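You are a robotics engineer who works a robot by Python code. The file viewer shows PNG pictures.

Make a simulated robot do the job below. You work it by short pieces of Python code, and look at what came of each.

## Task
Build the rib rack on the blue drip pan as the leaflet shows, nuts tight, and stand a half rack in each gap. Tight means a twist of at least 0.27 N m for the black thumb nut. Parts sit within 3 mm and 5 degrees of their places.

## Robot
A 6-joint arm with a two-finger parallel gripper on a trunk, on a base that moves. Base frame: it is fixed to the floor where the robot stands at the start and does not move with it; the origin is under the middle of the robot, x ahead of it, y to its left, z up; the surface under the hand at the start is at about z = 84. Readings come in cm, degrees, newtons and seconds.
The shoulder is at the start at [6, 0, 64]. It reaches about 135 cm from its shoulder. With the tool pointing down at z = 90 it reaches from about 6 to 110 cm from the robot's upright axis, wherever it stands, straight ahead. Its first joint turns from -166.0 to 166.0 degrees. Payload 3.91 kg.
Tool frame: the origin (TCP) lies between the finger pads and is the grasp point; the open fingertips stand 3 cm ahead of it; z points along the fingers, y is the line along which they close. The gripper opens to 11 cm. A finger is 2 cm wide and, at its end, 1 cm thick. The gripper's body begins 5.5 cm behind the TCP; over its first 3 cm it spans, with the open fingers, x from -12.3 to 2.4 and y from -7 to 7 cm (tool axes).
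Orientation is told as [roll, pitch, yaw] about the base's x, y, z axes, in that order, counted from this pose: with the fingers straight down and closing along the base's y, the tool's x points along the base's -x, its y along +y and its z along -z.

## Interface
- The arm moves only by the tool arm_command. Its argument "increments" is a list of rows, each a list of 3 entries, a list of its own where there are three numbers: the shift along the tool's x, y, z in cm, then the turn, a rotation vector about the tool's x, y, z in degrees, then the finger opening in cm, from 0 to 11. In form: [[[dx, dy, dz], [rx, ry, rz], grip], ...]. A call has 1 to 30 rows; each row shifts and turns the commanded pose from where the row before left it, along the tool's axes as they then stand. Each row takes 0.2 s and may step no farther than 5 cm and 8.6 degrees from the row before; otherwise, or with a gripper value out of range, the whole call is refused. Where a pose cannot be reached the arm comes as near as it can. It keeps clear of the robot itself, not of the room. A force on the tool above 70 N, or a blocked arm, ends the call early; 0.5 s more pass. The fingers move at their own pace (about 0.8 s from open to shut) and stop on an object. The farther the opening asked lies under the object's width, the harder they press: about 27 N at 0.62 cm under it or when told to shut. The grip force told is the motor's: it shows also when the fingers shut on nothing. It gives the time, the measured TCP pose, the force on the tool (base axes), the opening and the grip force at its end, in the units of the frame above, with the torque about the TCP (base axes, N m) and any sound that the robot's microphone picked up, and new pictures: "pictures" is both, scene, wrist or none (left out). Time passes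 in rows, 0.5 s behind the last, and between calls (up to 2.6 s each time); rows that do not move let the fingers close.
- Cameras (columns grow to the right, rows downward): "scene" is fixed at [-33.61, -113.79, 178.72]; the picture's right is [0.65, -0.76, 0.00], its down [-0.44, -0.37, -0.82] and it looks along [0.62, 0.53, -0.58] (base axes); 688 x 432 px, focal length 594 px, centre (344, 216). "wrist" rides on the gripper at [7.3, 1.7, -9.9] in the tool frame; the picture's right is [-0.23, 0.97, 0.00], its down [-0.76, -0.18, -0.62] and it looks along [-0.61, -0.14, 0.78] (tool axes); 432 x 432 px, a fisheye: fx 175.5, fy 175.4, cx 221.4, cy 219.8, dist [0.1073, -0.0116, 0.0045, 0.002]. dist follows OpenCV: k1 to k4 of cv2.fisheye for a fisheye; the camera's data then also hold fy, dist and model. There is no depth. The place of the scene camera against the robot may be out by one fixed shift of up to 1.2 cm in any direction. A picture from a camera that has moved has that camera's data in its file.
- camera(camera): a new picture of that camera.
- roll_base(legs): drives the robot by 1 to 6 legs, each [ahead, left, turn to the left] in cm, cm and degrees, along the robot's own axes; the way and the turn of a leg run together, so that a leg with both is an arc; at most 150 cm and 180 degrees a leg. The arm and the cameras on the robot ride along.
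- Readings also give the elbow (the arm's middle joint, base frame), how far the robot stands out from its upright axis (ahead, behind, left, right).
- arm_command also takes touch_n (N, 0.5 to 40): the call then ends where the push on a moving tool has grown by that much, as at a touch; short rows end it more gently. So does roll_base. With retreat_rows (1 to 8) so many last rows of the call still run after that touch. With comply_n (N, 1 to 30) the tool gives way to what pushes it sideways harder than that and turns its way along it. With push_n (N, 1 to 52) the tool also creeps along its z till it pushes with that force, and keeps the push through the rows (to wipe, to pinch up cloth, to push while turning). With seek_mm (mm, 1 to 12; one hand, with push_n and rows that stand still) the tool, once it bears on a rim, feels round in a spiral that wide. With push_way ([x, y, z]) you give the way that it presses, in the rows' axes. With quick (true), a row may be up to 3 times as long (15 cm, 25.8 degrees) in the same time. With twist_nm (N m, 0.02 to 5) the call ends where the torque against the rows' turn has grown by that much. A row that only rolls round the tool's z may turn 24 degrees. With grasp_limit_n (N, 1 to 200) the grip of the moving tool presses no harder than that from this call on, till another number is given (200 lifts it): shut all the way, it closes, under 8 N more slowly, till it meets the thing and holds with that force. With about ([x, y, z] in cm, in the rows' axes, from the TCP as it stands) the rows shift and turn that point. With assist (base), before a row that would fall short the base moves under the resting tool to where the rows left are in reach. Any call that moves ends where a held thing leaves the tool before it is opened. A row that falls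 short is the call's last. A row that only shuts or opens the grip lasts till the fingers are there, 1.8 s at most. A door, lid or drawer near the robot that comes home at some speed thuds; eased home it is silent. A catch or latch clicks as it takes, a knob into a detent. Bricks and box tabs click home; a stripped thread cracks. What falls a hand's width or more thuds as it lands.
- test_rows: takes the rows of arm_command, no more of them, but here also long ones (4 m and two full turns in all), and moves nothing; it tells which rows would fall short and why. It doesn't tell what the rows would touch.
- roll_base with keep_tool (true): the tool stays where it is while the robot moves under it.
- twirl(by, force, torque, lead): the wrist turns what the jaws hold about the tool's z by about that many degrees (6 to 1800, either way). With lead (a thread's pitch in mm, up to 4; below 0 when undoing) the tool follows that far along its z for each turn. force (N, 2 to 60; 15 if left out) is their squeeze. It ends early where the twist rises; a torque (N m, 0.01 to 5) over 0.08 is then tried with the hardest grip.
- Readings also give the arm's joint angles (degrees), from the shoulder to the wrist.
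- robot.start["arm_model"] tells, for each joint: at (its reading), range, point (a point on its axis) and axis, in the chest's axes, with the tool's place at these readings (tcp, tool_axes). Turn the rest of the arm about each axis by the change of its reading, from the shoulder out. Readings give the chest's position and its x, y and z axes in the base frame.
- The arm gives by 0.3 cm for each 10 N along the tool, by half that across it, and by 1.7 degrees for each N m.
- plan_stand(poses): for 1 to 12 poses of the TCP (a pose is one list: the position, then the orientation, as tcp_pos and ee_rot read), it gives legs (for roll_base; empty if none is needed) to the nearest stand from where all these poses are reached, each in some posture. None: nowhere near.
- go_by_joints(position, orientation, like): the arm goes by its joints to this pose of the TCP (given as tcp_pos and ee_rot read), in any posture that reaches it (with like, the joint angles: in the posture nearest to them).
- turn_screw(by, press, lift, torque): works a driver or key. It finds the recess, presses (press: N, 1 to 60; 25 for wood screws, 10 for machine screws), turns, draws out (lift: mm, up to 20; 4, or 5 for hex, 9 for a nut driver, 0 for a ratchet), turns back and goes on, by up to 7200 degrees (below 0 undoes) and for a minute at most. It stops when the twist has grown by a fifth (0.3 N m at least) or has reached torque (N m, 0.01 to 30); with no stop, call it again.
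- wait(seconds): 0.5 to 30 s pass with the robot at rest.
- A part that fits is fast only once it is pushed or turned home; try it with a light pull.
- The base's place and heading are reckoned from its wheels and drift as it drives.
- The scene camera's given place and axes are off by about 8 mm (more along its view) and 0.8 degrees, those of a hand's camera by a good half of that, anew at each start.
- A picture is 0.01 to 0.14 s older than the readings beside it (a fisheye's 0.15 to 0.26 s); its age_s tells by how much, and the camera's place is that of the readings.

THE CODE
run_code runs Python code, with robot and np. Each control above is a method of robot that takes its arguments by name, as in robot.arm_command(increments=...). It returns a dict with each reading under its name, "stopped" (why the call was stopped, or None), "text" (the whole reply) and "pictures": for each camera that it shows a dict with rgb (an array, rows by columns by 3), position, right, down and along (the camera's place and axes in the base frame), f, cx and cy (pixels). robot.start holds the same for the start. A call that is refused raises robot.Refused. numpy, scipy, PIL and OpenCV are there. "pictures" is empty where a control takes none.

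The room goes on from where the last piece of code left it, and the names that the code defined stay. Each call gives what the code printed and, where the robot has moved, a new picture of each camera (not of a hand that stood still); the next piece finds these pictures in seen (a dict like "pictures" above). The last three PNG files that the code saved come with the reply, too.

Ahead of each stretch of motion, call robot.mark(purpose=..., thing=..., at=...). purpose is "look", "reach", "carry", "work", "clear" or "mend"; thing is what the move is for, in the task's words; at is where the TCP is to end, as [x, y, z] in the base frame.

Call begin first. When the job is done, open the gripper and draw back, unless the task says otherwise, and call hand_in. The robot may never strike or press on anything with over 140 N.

Request:
begin()

```text
The code runs in /workdir/runs/start0.
time: 0.0
tcp_pos: [55.42, 35.18, 107.98]
ee_rot: [-0.1, 0.1, 0.0]
wrist_force: [-0.6, 0.4, 0.9]
torque: [0.02, 0.0, 0.0]
finger_gap: 11.02
grasp_force: 0.1
joint angles: [-35.5, 1.1, 0.0, 87.9, 0.0, 90.9, 35.5]
elbow: [10.41, 3.22, 123.12]
robot x, y, heading: [-0.04, 0.27, 0.0]
stands out: [68.0, 30.5, 42.2, 30.5]
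chest position: [6.18, 0.21, 63.85]
chest axes: [[1.0, 0.0, -0.0027], [0.0, 1.0, -0.0013], [0.0027, 0.0013, 1.0]]
at 0 s; pictures: scene, wrist
```

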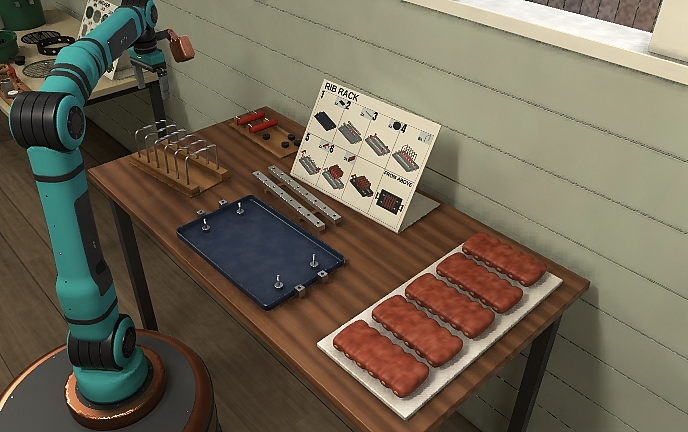

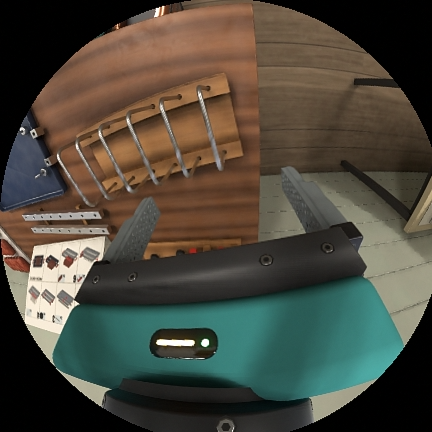

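```python
from PIL import Image
import json
s=robot.start
print(s.keys())
for k,v in s.items():
    if k not in('pictures','text'): print(k,v)
for c,p in s['pictures'].items():
    print(c,{k:v for k,v in p.items() if k!='rgb'})
def crop(rgb,box,scale,name):
    im=Image.fromarray(rgb).crop(box)
    im=im.resize((int(im.width*scale),int(im.height*scale)),Image.LANCZOS)
    im.save(name)
sc=s['pictures']['scene']['rgb']
crop(sc,(280,70,450,240),6,'a.png')
crop(sc,(110,90,360,320),4.5,'b.png')
crop(s['pictures']['wrist']['rgb'],(0,0,432,432),2.5,'c.png')
```

```text
dict_keys(['stopped', 'text', 'time', 'tcp_pos', 'ee_rot', 'wrist_force', 'torque', 'finger_gap', 'grasp_force', 'joint angles', 'elbow', 'robot x, y, heading', 'stands out', 'chest position', 'chest axes', 'pictures', 'arm_model'])
stopped None
time 0.0
tcp_pos [55.42, 35.18, 107.98]
ee_rot [-0.1, 0.1, 0.0]
wrist_force [-0.6, 0.4, 0.9]
torque [0.02, 0.0, 0.0]
finger_gap 11.02
grasp_force 0.1
joint angles [-35.5, 1.1, 0.0, 87.9, 0.0, 90.9, 35.5]
elbow [10.41, 3.22, 123.12]
robot x, y, heading [-0.04, 0.27, 0.0]
stands out [68.0, 30.5, 42.2, 30.5]
chest position [6.18, 0.21, 63.85]
chest axes [[1.0, 0.0, -0.0027], [0.0, 1.0, -0.0013], [0.0027, 0.0013, 1.0]]
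arm_model {'at': [-35.48, 1.11, 0.0, 87.89, -0.05, 90.92, 35.47], 'range': [[-164.0, 164.0], [-84.0, 118.0], [0.0, 0.0], [2.0, 147.0], [-164.0, 164.0], [-115.0, 115.0], [-172.0, 172.0]], 'point': [[-0.13, -0.06, -14.93], [-0.17, -0.08, 0.07], [0.06, 0.1, 17.85], [4.36, 3.19, 59.26], [18.54, 13.3, 64.25], [48.83, 34.89, 65.01], [48.86, 34.9, 58.01]], 'axis': [[0.0027, 0.0013, -1.0], [-0.5804, 0.8143, -0.0006], [0.0, 0.0, 0.0], [-0.5804, 0.8143, -0.0006], [0.8141, 0.5803, 0.0205], [-0.5804, 0.8143, -0.0014], [0.0044, 0.0015, -1.0]], 'slides': [False, False, False, False, False, False, False], 'tcp': [48.92, 34.92, 44.51], 'tool_axes': [[-1.0, -0.0001, -0.0044], [-0.0001, 1.0, 0.0015], [0.0044, 0.0015, -1.0]]}
scene {'position': array([ -33.61, -113.79,  178.72]), 'right': array([ 0.6453, -0.7639,  0.    ]), 'down': array([-0.4404, -0.372 , -0.8171]), 'along': array([ 0.6242,  0.5273, -0.5765]), 'f': 593.5, 'cx': 344.0, 'cy': 216.0, 'age_s': 0.07}
wrist {'position': array([ 48.25,  37.  , 117.93]), 'right': array([ 0.2267,  0.974 , -0.002 ]), 'down': array([ 0.7622, -0.1762,  0.6228]), 'along': array([ 0.6062, -0.1428, -0.7823]), 'f': 175.5, 'cx': 221.4, 'cy': 219.8, 'fy': 175.4, 'dist': array([ 0.1073, -0.0116,  0.0045,  0.002 ]), 'model': 'fisheye', 'age_s': 0.178}
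at 0 s; pictures: a.png, b.png, c.png
```

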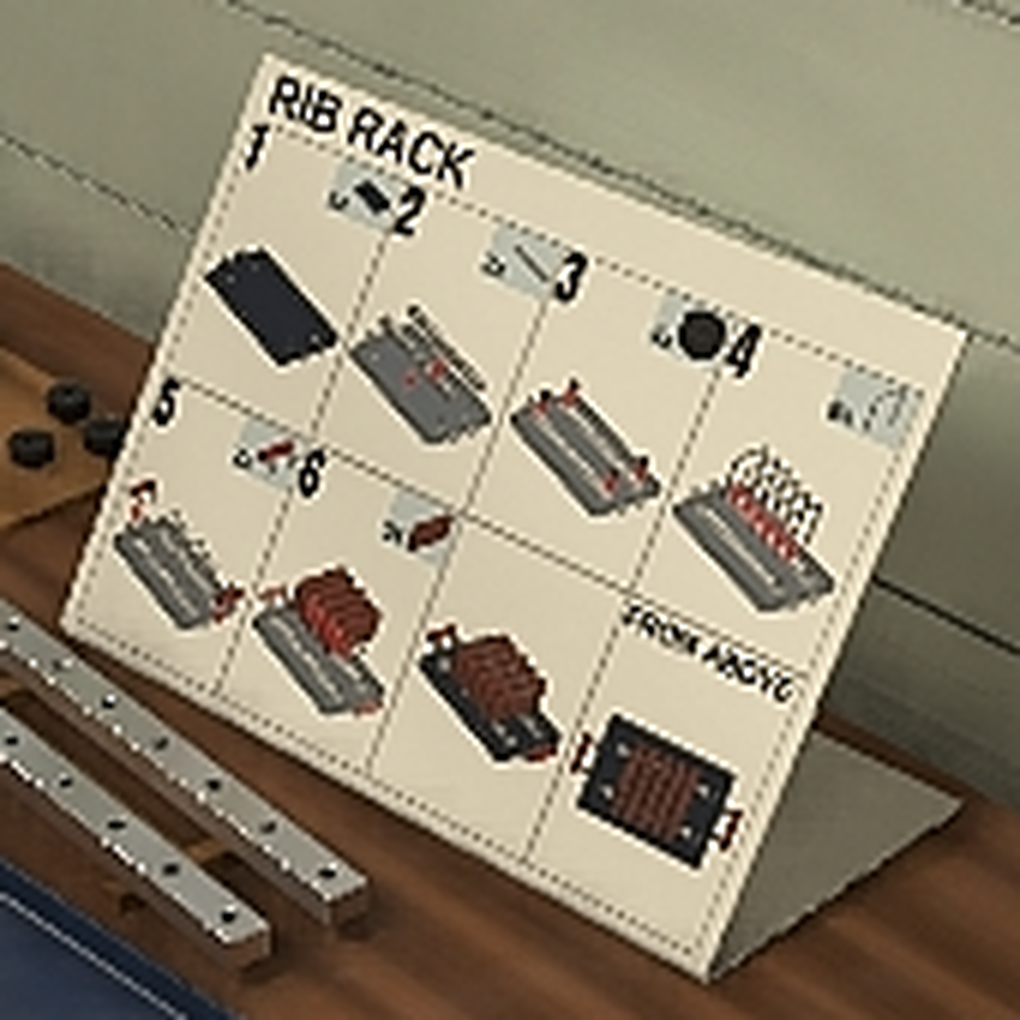

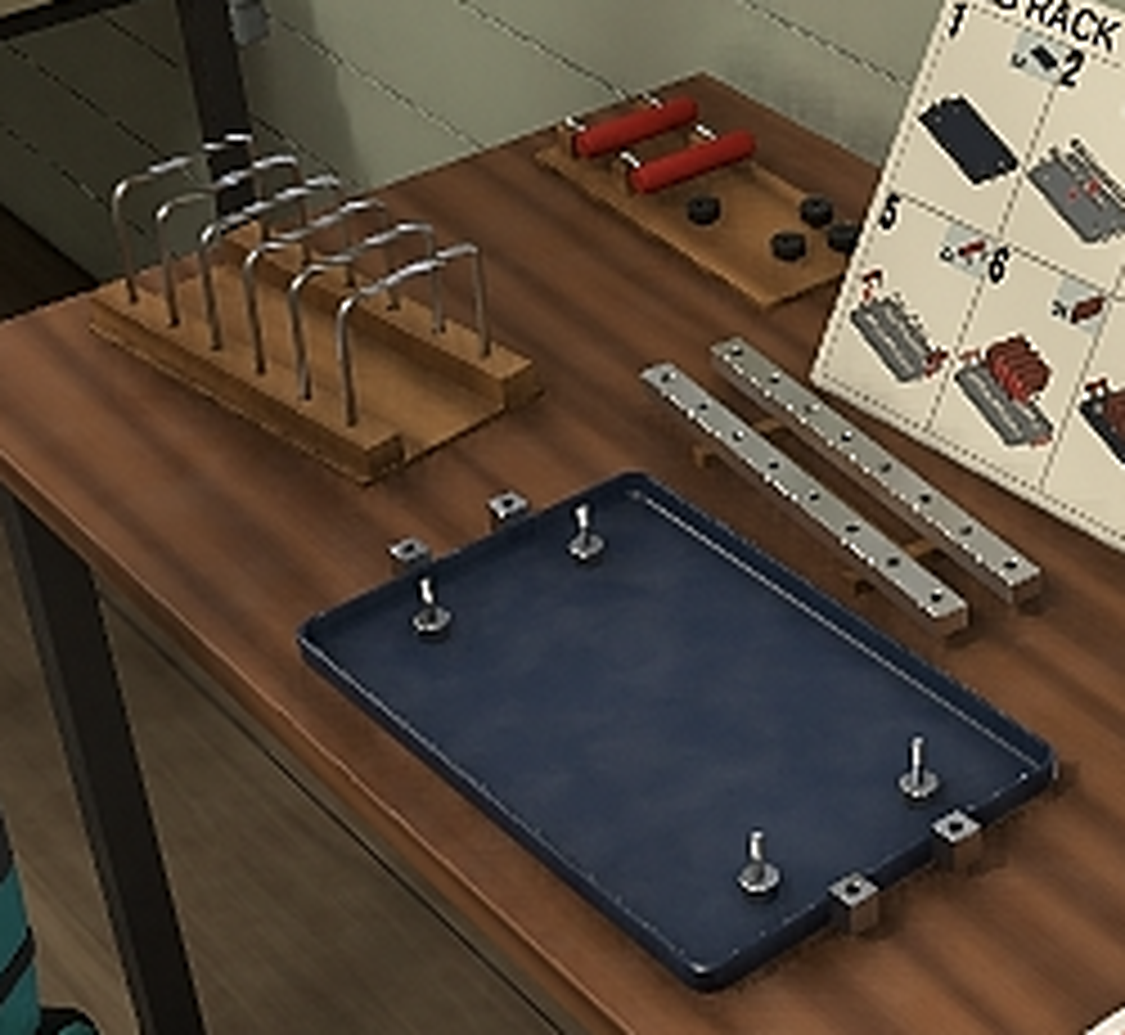

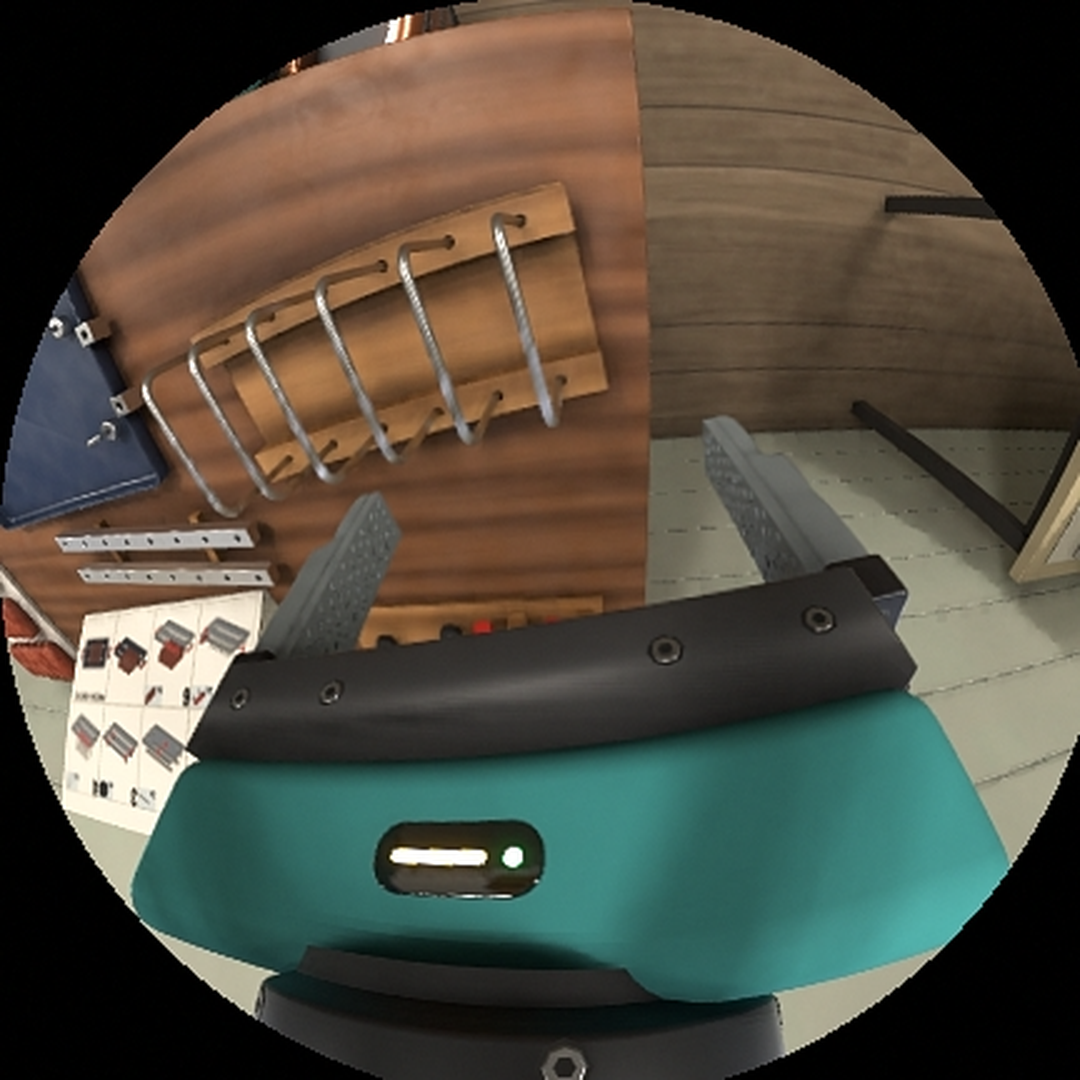

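```python
import cv2
from scipy.spatial.transform import Rotation as Rot
from scipy.optimize import least_squares
np.set_printoptions(precision=2,suppress=True,linewidth=150)
def camR(p): return np.array([p['right'],p['down'],p['along']])
def ray(p,u,v):
    if p.get('model')=='fisheye':
        x=(u-p['cx'])/p['f']; y=(v-p['cy'])/p['fy']; rd=np.hypot(x,y); k=p['dist']; th=rd
        for i in range(20):
            f=th*(1+k[0]*th**2+k[1]*th**4+k[2]*th**6+k[3]*th**8)-rd
            df=1+3*k[0]*th**2+5*k[1]*th**4+7*k[2]*th**6+9*k[3]*th**8
            th-=f/df
        d=np.array([np.sin(th)*x/max(rd,1e-9),np.sin(th)*y/max(rd,1e-9),np.cos(th)])
    else:
        d=np.array([(u-p['cx'])/p['f'],(v-p['cy'])/p['f'],1.]); d/=np.linalg.norm(d)
    return camR(p).T@d
def proj(p,X):
    X=np.asarray(X,float); c=(X-p['position'])@camR(p).T
    if p.get('model')=='fisheye':
        r=np.hypot(c[...,0],c[...,1]); th=np.arctan2(r,c[...,2]); k=p['dist']
        rd=th*(1+k[0]*th**2+k[1]*th**4+k[2]*th**6+k[3]*th**8)
        return np.stack([p['cx']+p['f']*rd*c[...,0]/np.maximum(r,1e-9),p['cy']+p['fy']*rd*c[...,1]/np.maximum(r,1e-9)],-1)
    return np.stack([p['cx']+p['f']*c[...,0]/c[...,2],p['cy']+p['f']*c[...,1]/c[...,2]],-1)
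def onz(p,u,v,z):
    d=ray(p,u,v); return p['position']+d*(z-p['position'][2])/d[2]
def tri(obs):
    A=np.zeros((3,3));b=np.zeros(3)
    for p,u,v in obs:
        d=ray(p,u,v);M=np.eye(3)-np.outer(d,d);A+=M;b+=M@p['position']
    X=np.linalg.solve(A,b)
    return X,[proj(p,X)-(u,v) for p,u,v in obs]
def ortho(p,xr,yr,z,res,name=None,grid=1.0,pts=None):
    # top view: image up=+x, image left=+y
    xs=np.arange(xr[1],xr[0],-1/res); ys=np.arange(yr[1],yr[0],-1/res)
    G=np.stack(list(np.meshgrid(xs,ys,indexing='ij'))+[np.full((len(xs),len(ys)),z)],-1)
    uv=proj(p,G).astype(np.float32)
    im=cv2.remap(p['rgb'],uv[...,0],uv[...,1],cv2.INTER_CUBIC)
    im=np.ascontiguousarray(im)
    if name:
        o=im.copy()
        for x in np.arange(np.ceil(xr[0]/grid)*grid,xr[1],grid):
            r=int(round((xr[1]-x)*res)); cv2.line(o,(0,r),(10,r),(255,255,0),1); cv2.putText(o,'%g'%x,(12,r+4),0,0.4,(255,255,0),1)
        for y in np.arange(np.ceil(yr[0]/grid)*grid,yr[1],grid):
            c=int(round((yr[1]-y)*res)); cv2.line(o,(c,0),(c,10),(255,255,0),1); cv2.putText(o,'%g'%y,(c-8,22),0,0.4,(255,255,0),1)
        if pts is not None:
            for q in pts:
                cv2.drawMarker(o,(int(round((yr[1]-q[1])*res)),int(round((xr[1]-q[0])*res))),(0,255,0),cv2.MARKER_CROSS,10,1)
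        Image.fromarray(o).save(name)
    return im
S0=s['pictures']['scene'];W0=s['pictures']['wrist']
ortho(S0,(30,100),(-70,45),85.0,11,'a.png',grid=5)
ortho(W0,(30,100),(-30,45),85.0,13,'b.png',grid=5)
```

```text
at 0 s; pictures: a.png, b.png
```

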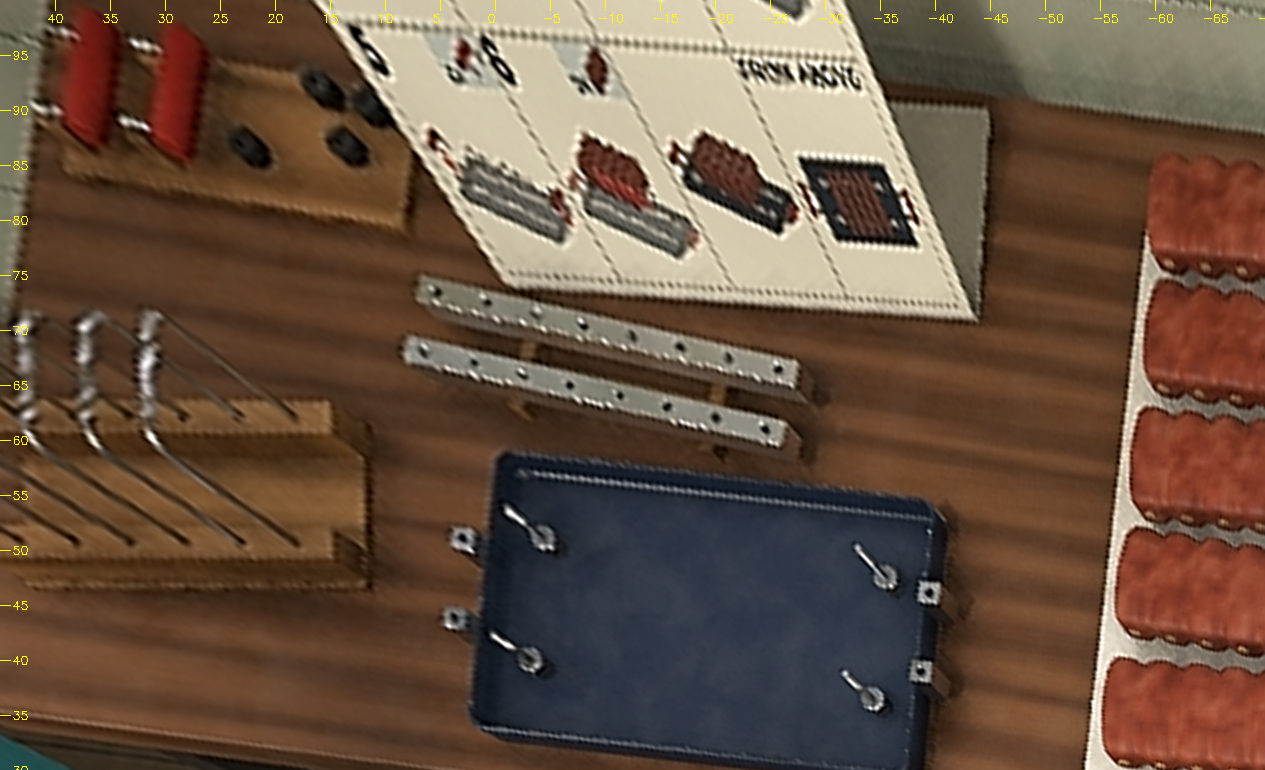

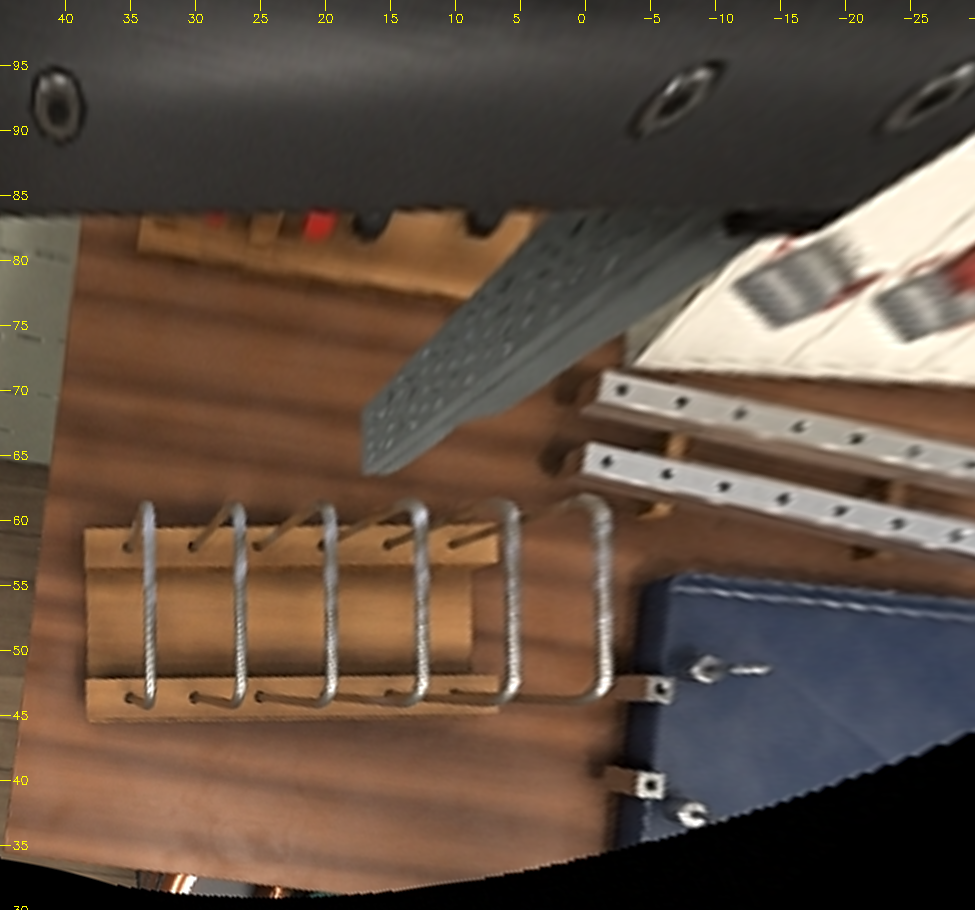

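```python
def zoom(p,box,scale,name,pts=None,step=10):
    rgb=p['rgb'] if isinstance(p,dict) else p
    x0,y0,x1,y1=box
    M=np.array([[1/scale,0,x0],[0,1/scale,y0]],float)
    o=cv2.warpAffine(rgb,M,(int((x1-x0)*scale),int((y1-y0)*scale)),flags=cv2.INTER_CUBIC|cv2.WARP_INVERSE_MAP)
    o=np.ascontiguousarray(o)
    for x in range(int(np.ceil(x0/step)*step),int(x1),step):
        c=int(round((x-x0)*scale)); cv2.line(o,(c,0),(c,8),(255,255,0),1); cv2.putText(o,str(x),(c-12,20),0,0.4,(255,255,0),1)
    for y in range(int(np.ceil(y0/step)*step),int(y1),step):
        r=int(round((y-y0)*scale)); cv2.line(o,(0,r),(8,r),(255,255,0),1); cv2.putText(o,str(y),(10,r+4),0,0.4,(255,255,0),1)
    if pts is not None:
        for q in pts:
            cv2.drawMarker(o,(int(round((q[0]-x0)*scale)),int(round((q[1]-y0)*scale))),(0,255,0),cv2.MARKER_CROSS,9,1)
    Image.fromarray(o).save(name)
zoom(S0,(170,160,360,320),6,'a.png')
zoom(W0,(0,100,130,250),8,'b.png')
zoom(S0,(120,95,310,205),6,'c.png')
```

```text
at 0 s; pictures: a.png, b.png, c.png
```

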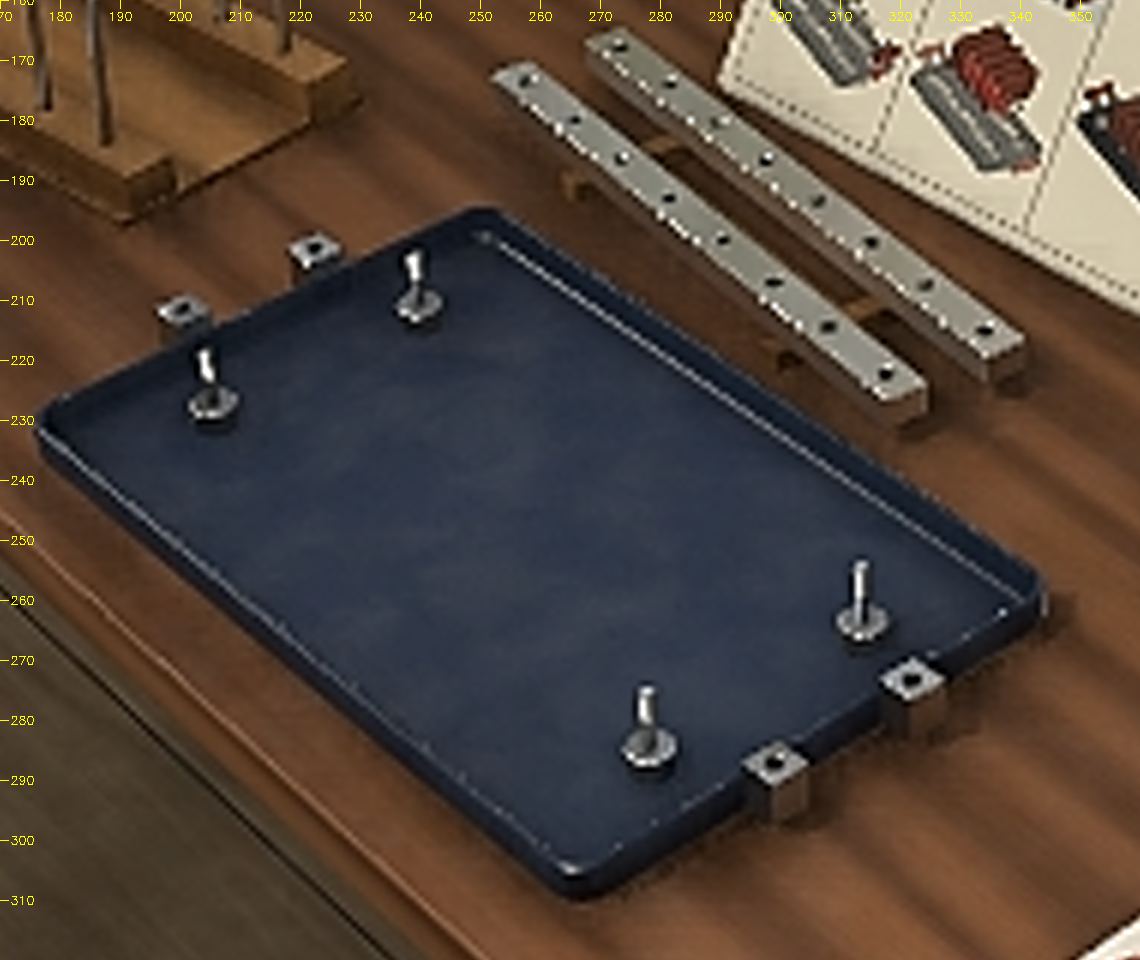

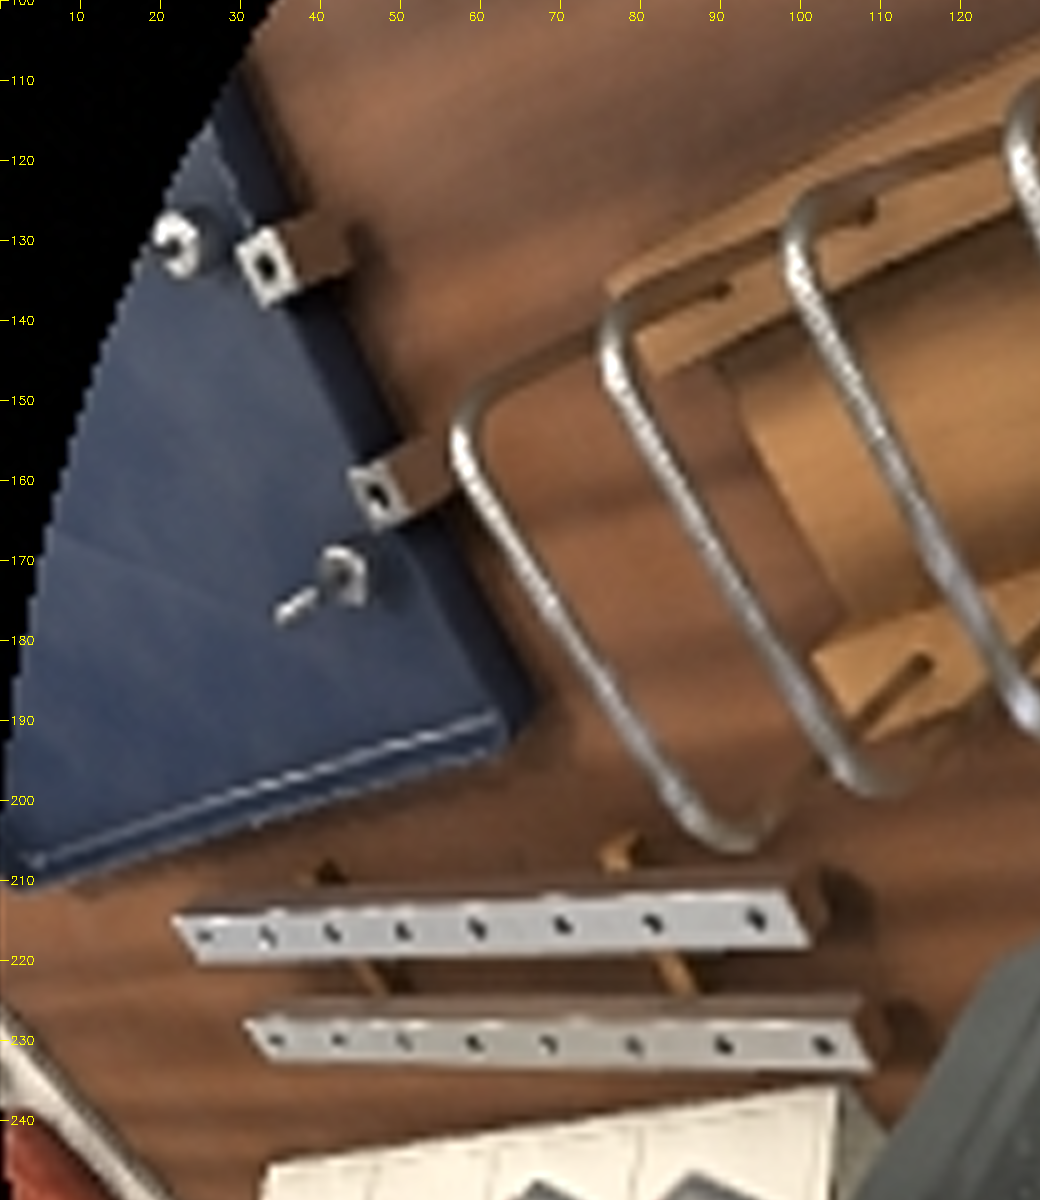

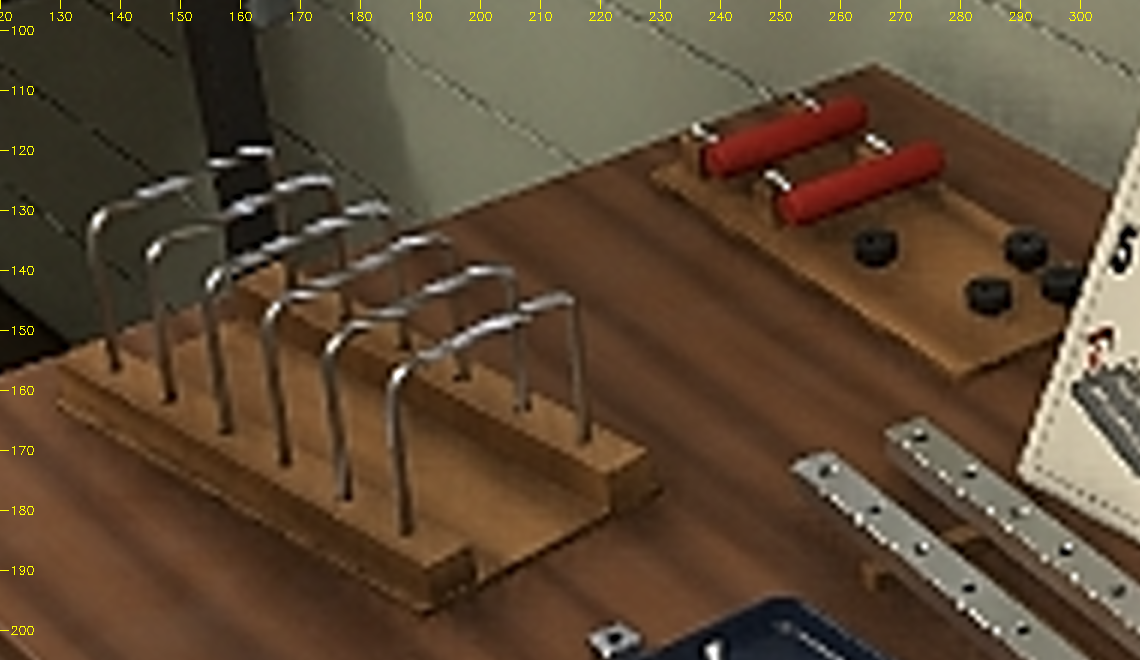

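```python
def toolR(ee):
    R0=np.diag([-1.,1,-1])
    return Rot.from_euler('xyz',ee,degrees=True).as_matrix()@R0
views={}
def addview(name,p,r=None):
    v=dict(p); v['kind']='wrist' if p.get('model')=='fisheye' else 'scene'
    if r is not None:
        v['tcp']=np.array(r['tcp_pos'],float); v['R']=toolR(r['ee_rot']); v['gap']=r['finger_gap']
    views[name]=v; return v
addview('S0',S0); addview('W0',W0,s)
v=views['W0']
print('cam in tool',v['R'].T@(v['position']-v['tcp'])); print(camR(v)@v['R'])
OBS={}
def ob(view,**k):
    for n,uv in k.items(): OBS[(view,n)]=np.array(uv,float)
def zs(x,y,x0,y0,sc): return (x0+x/sc,y0+y/sc)
A=[(525,80),(573,120),(622,158),(669,198),(723,240),(774,282),(828,326),(885,374)]
B=[(620,47),(670,83),(717,121),(767,159),(818,201),(871,242),(926,285),(985,330)]
for i in range(8):
    ob('S0',**{'A%d'%i:zs(*A[i],170,160,6),'B%d'%i:zs(*B[i],170,160,6)})
ob('S0',kLn=zs(184,308,170,160,6),kLf=zs(315,247,170,160,6),kRn=zs(775,763,170,160,6),kRf=zs(911,680,170,160,6),
   tLf=zs(414,254,170,160,6),tLn=zs(205,351,170,160,6),tRn=zs(647,690,170,160,6),tRf=zs(861,564,170,160,6),
   bLf=zs(419,302,170,160,6),bLn=zs(212,400,170,160,6),bRn=zs(649,745,170,160,6),bRf=zs(862,619,170,160,6))
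A=[(756,918),(653,922),(562,924),(477,928),(403,931),(332,933),(267,935),(205,936)]
B=[(823,1046),(723,1046),(635,1046),(549,1045),(474,1043),(404,1042),(339,1040),(277,1040)]
for i in range(8):
    ob('W0',**{'A%d'%i:zs(*A[i],0,100,8),'B%d'%i:zs(*B[i],0,100,8)})
ob('W0',kLn=zs(266,266,0,100,8),kLf=zs(377,494,0,100,8),tLf=zs(279,618,0,100,8),bLf=zs(343,576,0,100,8),bLn=zs(177,244,0,100,8))
# hoop holder holes
for i,q in enumerate([(114,368),(169,400),(226,432),(285,463),(346,498),(406,533)]): ob('S0',**{'hn%d'%i:zs(*q,120,95,6)})
for i,q in enumerate([(291,283),(345,315),(404,346),(462,377),(523,408),(585,440)]): ob('S0',**{'hf%d'%i:zs(*q,120,95,6)})
zoom(W0,(70,65,250,215),6,'a.png')
for n in sorted(set(k[1] for k in OBS)):
    o=[(views[v],*OBS[(v,m)]) for v,m in OBS if m==n]
    if len(o)>1:
        X,e=tri(o);print(n,X,np.array(e).ravel())
```

```text
cam in tool [ 7.19  1.8  -9.94]
[[-0.23  0.97 -0.  ]
 [-0.76 -0.18 -0.62]
 [-0.61 -0.14  0.78]]
A0 [63.44  1.85 88.45] [-1.4   1.65  0.    2.61]
A1 [62.59 -2.45 88.32] [-1.3   1.55  0.01  2.32]
A2 [61.77 -6.61 88.23] [-1.38  1.66  0.01  2.35]
A3 [ 60.86 -10.73  88.22] [-1.23  1.49  0.01  2.01]
A4 [ 60.1  -14.95  88.07] [-1.27  1.54  0.01  1.96]
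A5 [ 59.19 -19.07  88.05] [-1.23  1.51  0.01  1.82]
A6 [ 58.29 -23.24  88.02] [-1.21  1.5   0.01  1.71]
A7 [ 57.31 -27.55  87.97] [-1.18  1.46  0.01  1.58]
B0 [68.63  0.57 88.36] [-1.35  1.9   0.02  2.66]
B1 [67.83 -3.71 88.31] [-1.41  1.97  0.02  2.64]
B2 [66.99 -7.78 88.22] [-1.29  1.81  0.01  2.31]
B3 [ 66.07 -11.99  88.24] [-1.3   1.82  0.01  2.22]
B4 [ 65.2  -16.14  88.1 ] [-1.21  1.7   0.01  1.97]
B5 [ 64.34 -20.28  88.06] [-1.18  1.66  0.    1.84]
B6 [ 63.44 -24.45  87.99] [-1.18  1.66  0.    1.75]
B7 [ 62.55 -28.76  87.98] [-1.13  1.59  0.    1.6 ]
bLf [48.85 -6.81 87.15] [-1.14  0.89  0.03  1.65]
bLn [38.25 -5.48 87.14] [-0.8   0.4   0.06  1.07]
kLf [47.46 -1.49 88.55] [-1.27  0.89  0.04  1.96]
kLn [40.74 -0.7  88.53] [-0.91  0.46  0.06  1.33]
tLf [48.86 -6.89 89.79] [-1.1   0.91  0.04  1.68]
at 0 s; pictures: a.png
```

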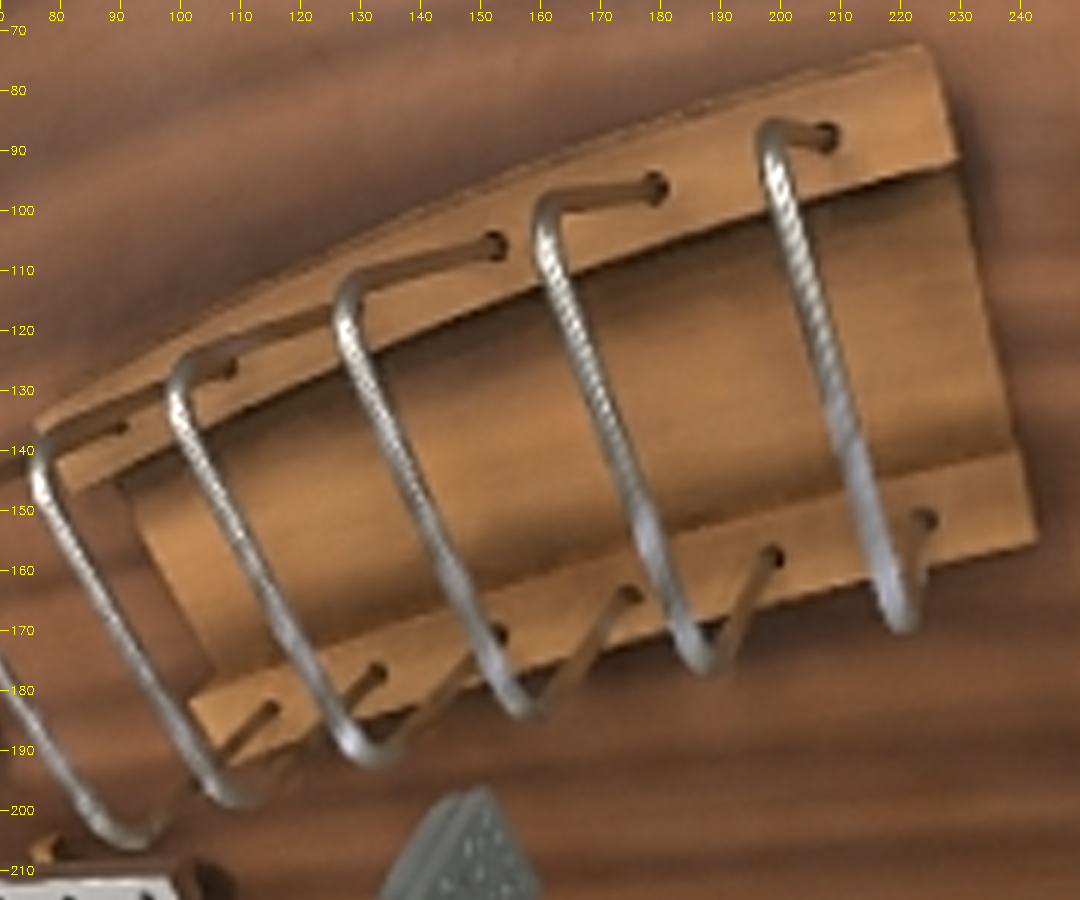

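```python
for i,q in zip([0,1,2,4,5],[(824,136),(654,187),(494,246),(228,369),(119,428)]): ob('W0',**{'hn%d'%i:zs(*q,70,65,6)})
for i,q in zip([0,1,2,3,4,5],[(924,520),(772,557),(628,596),(497,634),(376,672),(271,709)]): ob('W0',**{'hf%d'%i:zs(*q,70,65,6)})
def corr(v,d):
    # d: shift (cam axes, cm) and turn (cam axes, deg)
    w=dict(v); R=camR(v); w['position']=v['position']+R.T@d[:3]
    R2=Rot.from_rotvec(np.radians(d[3:6])).as_matrix()@R
    w['right'],w['down'],w['along']=R2; return w
CAL={'scene':np.zeros(6),'wrist':np.zeros(6)}
PTS={}
def bundle(groups=(),sig=0.3,posesig=(0.04,0.05),verbose=True,extra=None,use=None):
    keys=[k for k in OBS if use is None or use(k)]
    names=sorted(set(k[1] for k in keys)); ing={n for g in groups for n in g}
    names=[n for n in names if sum(k[1]==n for k in keys)>1 or n in ing]
    keys=[k for k in keys if k[1] in names]
    vs=sorted({k[0] for k in keys if views[k[0]]['kind']=='wrist'})
    X0=[]
    for n in names:
        o=[(corr(views[v],CAL[views[v]['kind']]),*OBS[(v,m)]) for v,m in keys if m==n]
        X0.append(PTS[n] if n in PTS else (tri(o)[0] if len(o)>1 else onz(*o[0],87)))
    idx={n:i for i,n in enumerate(names)}
    byv={}
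    for v,n in keys: byv.setdefault(v,[]).append(n)
    uv={v:np.array([OBS[(v,n)] for n in ns]) for v,ns in byv.items()}
    ii={v:[idx[n] for n in ns] for v,ns in byv.items()}
    nv=len(vs)
    def cams(x):
        out={}
        for v in byv:
            if views[v]['kind']=='scene': out[v]=corr(views[v],x[:6])
            else:
                j=vs.index(v); out[v]=corr(views[v],x[6:12]+x[12+6*j:18+6*j])
        return out
    def f(x):
        X=x[12+6*nv:].reshape(-1,3); r=[x[:3]/1.1,x[3:6]/0.6,x[6:9]/0.35,x[9:12]/0.35]
        pv=x[12:12+6*nv].reshape(-1,6); r+=[pv[:,:3].ravel()/posesig[0],pv[:,3:].ravel()/posesig[1]]
        C=cams(x)
        for v in byv: r.append((proj(C[v],X[ii[v]])-uv[v]).ravel()/sig)
        for g in groups:
            z=X[[idx[n] for n in g if n in idx],2]; r.append((z-z.mean())/0.02)
        if extra: r.append(np.ravel(extra({n:X[i] for n,i in idx.items()},x)))
        return np.concatenate(r)
    x0=np.concatenate([CAL['scene'],CAL['wrist'],np.zeros(6*nv),np.ravel(X0)])
    so=least_squares(f,x0,loss='soft_l1',f_scale=2.0)
    x=so.x; CAL['scene']=x[:6]; CAL['wrist']=x[6:12]
    X=x[12+6*nv:].reshape(-1,3); C=cams(x)
    sd=np.sqrt(np.diag(np.linalg.inv(so.jac.T@so.jac)))
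    for n,i in idx.items(): PTS[n]=X[i]
    global CV; CV=C
    if verbose:
        print('scene',x[:6],sd[:6]); print('wrist',x[6:12],sd[6:12])
        for j,v in enumerate(vs): print(' pose',v,np.round(x[12+6*j:18+6*j],3).tolist())
        for v in byv:
            e=proj(C[v],X[ii[v]])-uv[v]; en=np.linalg.norm(e,axis=1); print(v,'n',len(e),'rms %.2f'%np.sqrt((e**2).mean()),'worst',byv[v][en.argmax()],'%.2f'%en.max())
        if verbose>1:
            for n,i in idx.items(): print(n,X[i],sd[12+6*nv+3*i:15+6*nv+3*i])
G=[['A%d'%i for i in range(8)]+['B%d'%i for i in range(8)],['hn%d'%i for i in range(6)]+['hf%d'%i for i in range(6)],['kLn','kLf','kRn','kRf'],['tLn','tLf','tRn','tRf'],['bLn','bLf','bRn','bRf']]
bundle(G,verbose=2)
src=np.float32([zs(265,53,280,70,6),zs(968,330,280,70,6),zs(708,980,280,70,6),zs(60,630,280,70,6)])-0.42
H=cv2.getPerspectiveTransform(np.float32([(0,0),(1400,0),(1400,1000),(0,1000)]),src)
Image.fromarray(cv2.warpPerspective(S0['rgb'],H,(1400,1000),flags=cv2.INTER_LANCZOS4|cv2.WARP_INVERSE_MAP)).save('a.png')
```

```text
scene [-0.11 -0.51 -0.17  0.88 -0.21  0.43] [0.82 0.75 1.05 0.22 0.23 0.21]
wrist [-0.02 -0.03  0.04 -0.12 -0.15 -0.12] [0.35 0.34 0.34 0.27 0.21 0.22]
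 pose W0 [-0.0, -0.0, 0.001, -0.002, -0.003, -0.003]
S0 n 40 rms 0.15 worst hf0 0.77
W0 n 32 rms 0.09 worst hn5 0.43
A0 [63.44  0.76 86.71] [0.42 0.39 0.45]
A1 [62.53 -3.57 86.71] [0.42 0.4  0.45]
A2 [61.66 -7.76 86.71] [0.43 0.42 0.45]
A3 [ 60.73 -11.9   86.71] [0.43 0.43 0.45]
A4 [ 59.92 -16.13  86.71] [0.44 0.45 0.45]
A5 [ 59.   -20.26  86.71] [0.45 0.46 0.45]
A6 [ 58.09 -24.42  86.71] [0.46 0.48 0.45]
A7 [ 57.1  -28.72  86.71] [0.47 0.5  0.45]
B0 [68.7  -0.42 86.71] [0.44 0.4  0.45]
B1 [67.85 -4.75 86.71] [0.44 0.41 0.45]
B2 [66.96 -8.85 86.71] [0.45 0.43 0.45]
B3 [ 66.03 -13.08  86.71] [0.45 0.44 0.45]
B4 [ 65.11 -17.24  86.71] [0.46 0.45 0.45]
B5 [ 64.22 -21.39  86.71] [0.46 0.47 0.45]
B6 [ 63.31 -25.57  86.71] [0.47 0.49 0.45]
B7 [ 62.42 -29.87  86.71] [0.48 0.5  0.45]
bLf [48.47 -8.16 85.66] [0.41 0.42 0.44]
bLn [37.62 -6.95 85.66] [0.42 0.42 0.44]
bRf [ 45.39 -38.14  85.66] [0.49 0.54 0.44]
bRn [ 34.57 -36.97  85.66] [0.47 0.54 0.44]
hf0 [57.37 35.39 86.71] [0.39 0.36 0.44]
hf1 [57.38 30.68 86.71] [0.39 0.36 0.44]
hf2 [57.44 25.91 86.7 ] [0.39 0.35 0.44]
hf3 [57.46 21.23 86.7 ] [0.39 0.35 0.44]
hf4 [57.49 16.46 86.7 ] [0.39 0.36 0.44]
hf5 [57.56 11.77 86.7 ] [0.4  0.37 0.44]
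hn0 [46.37 35.22 86.7 ] [0.38 0.36 0.44]
hn1 [46.4  30.54 86.7 ] [0.38 0.35 0.44]
hn2 [46.48 25.78 86.7 ] [0.38 0.35 0.44]
hn3 [46.58 21.13 86.7 ] [0.39 0.38 0.44]
hn4 [46.71 16.38 86.7 ] [0.38 0.35 0.44]
hn5 [46.79 11.68 86.7 ] [0.39 0.36 0.44]
kLf [47.03 -2.87 86.97] [0.4  0.4  0.44]
kLn [40.14 -2.16 86.97] [0.4  0.4  0.44]
kRf [ 42.86 -43.09  86.97] [0.5  0.56 0.44]
kRn [ 36.01 -42.35  86.97] [0.49 0.56 0.44]
tLf [48.47 -8.26 88.35] [0.41 0.42 0.44]
tLn [37.66 -7.02 88.35] [0.41 0.44 0.44]
tRf [ 45.56 -38.01  88.35] [0.49 0.54 0.44]
tRn [ 34.72 -36.92  88.35] [0.47 0.54 0.44]
at 0 s; pictures: a.png
```

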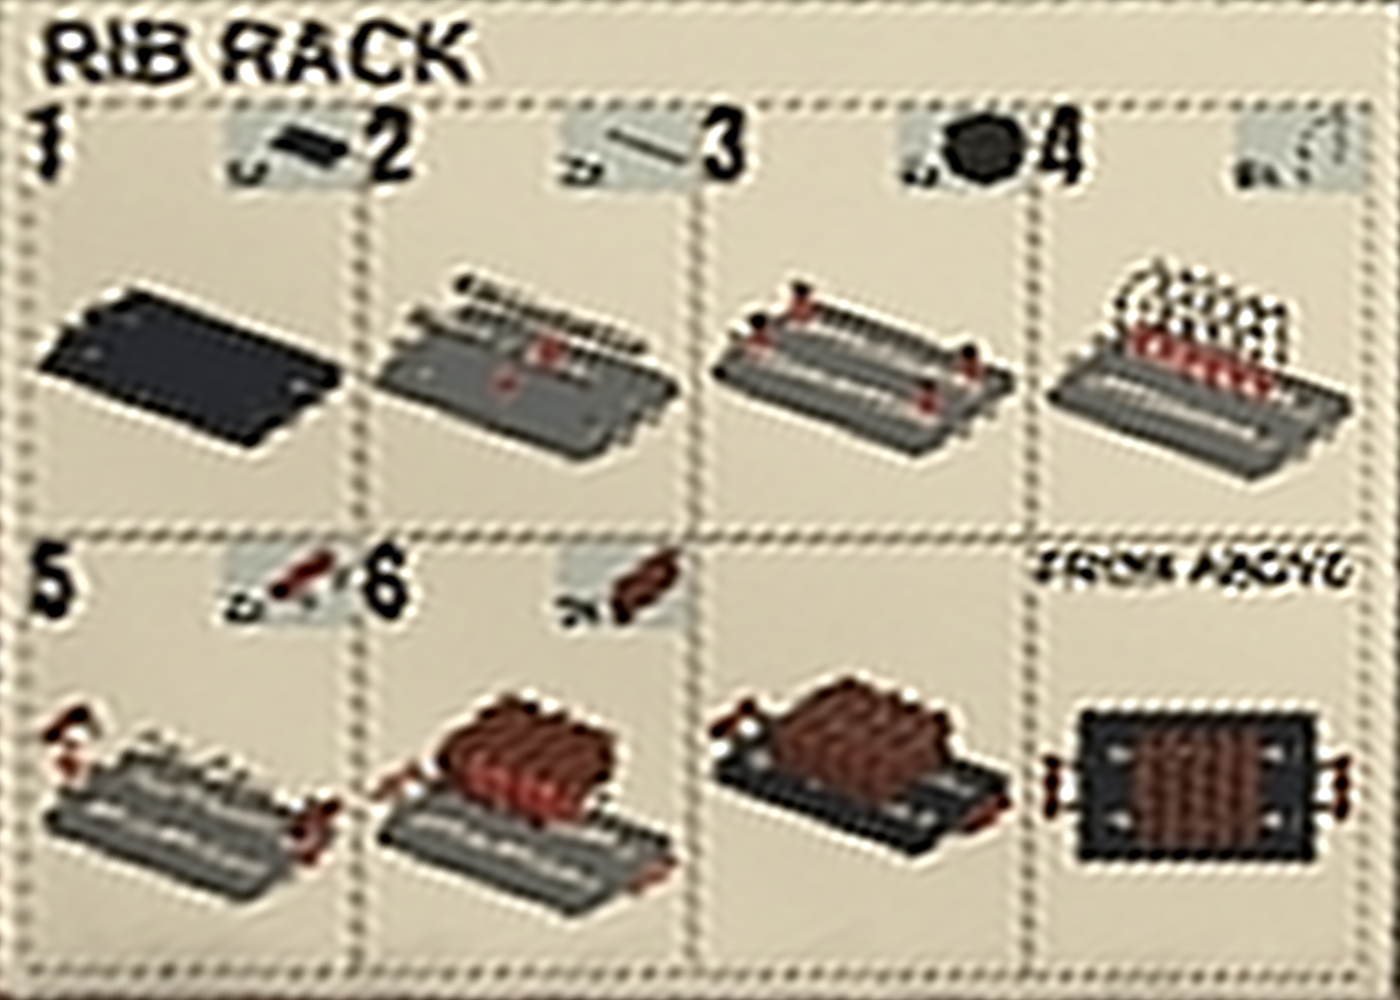

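```python
zoom(S0,(305,220,600,430),4,'a.png')
Sc=CV['S0']
ortho(Sc,(20,100),(-90,-40),87.5,14,'b.png',grid=5)
for n,q,z in [('leafBL',src[3],84.2),('leafBR',src[2],84.2)]: print(n,onz(Sc,*q,z))
for z in (100,104,108,112): print(z,onz(Sc,*src[0],z),onz(Sc,*src[1],z))
for q in [(875,245),(1026,246),(990,293),(1062,282)]: print('nut',onz(Sc,*zs(*q,120,95,6),85.8))
for q in [(715,160),(855,110),(790,208),(935,157)]: print('handle',onz(Sc,*zs(*q,120,95,6),88))
print('table',[onz(Sc,*q,84.2) for q in [(265,106),(590,283),(87,172)]])
```

```text
leafBL [71.87 -3.89 84.2 ]
leafBR [ 69.91 -45.37  84.2 ]
100 [104.65  11.45 100.  ] [102.28 -36.   100.  ]
104 [ 97.67   5.13 104.  ] [ 95.42 -39.91 104.  ]
108 [ 90.69  -1.18 108.  ] [ 88.56 -43.83 108.  ]
112 [ 83.72  -7.49 112.  ] [ 81.71 -47.75 112.  ]
nut [82.02 16.85 85.8 ]
nut [87.35 10.57 85.8 ]
nut [82.35  8.35 85.8 ]
nut [85.74  6.3  85.8 ]
handle [80.28 27.58 88.  ]
handle [89.65 26.26 88.  ]
handle [79.17 20.28 88.  ]
handle [88.56 18.68 88.  ]
table [array([99.48, 35.74, 84.2 ]), array([ 84.05, -91.28,  84.2 ]), array([32.99, 43.03, 84.2 ])]
at 0 s; pictures: a.png, b.png
```

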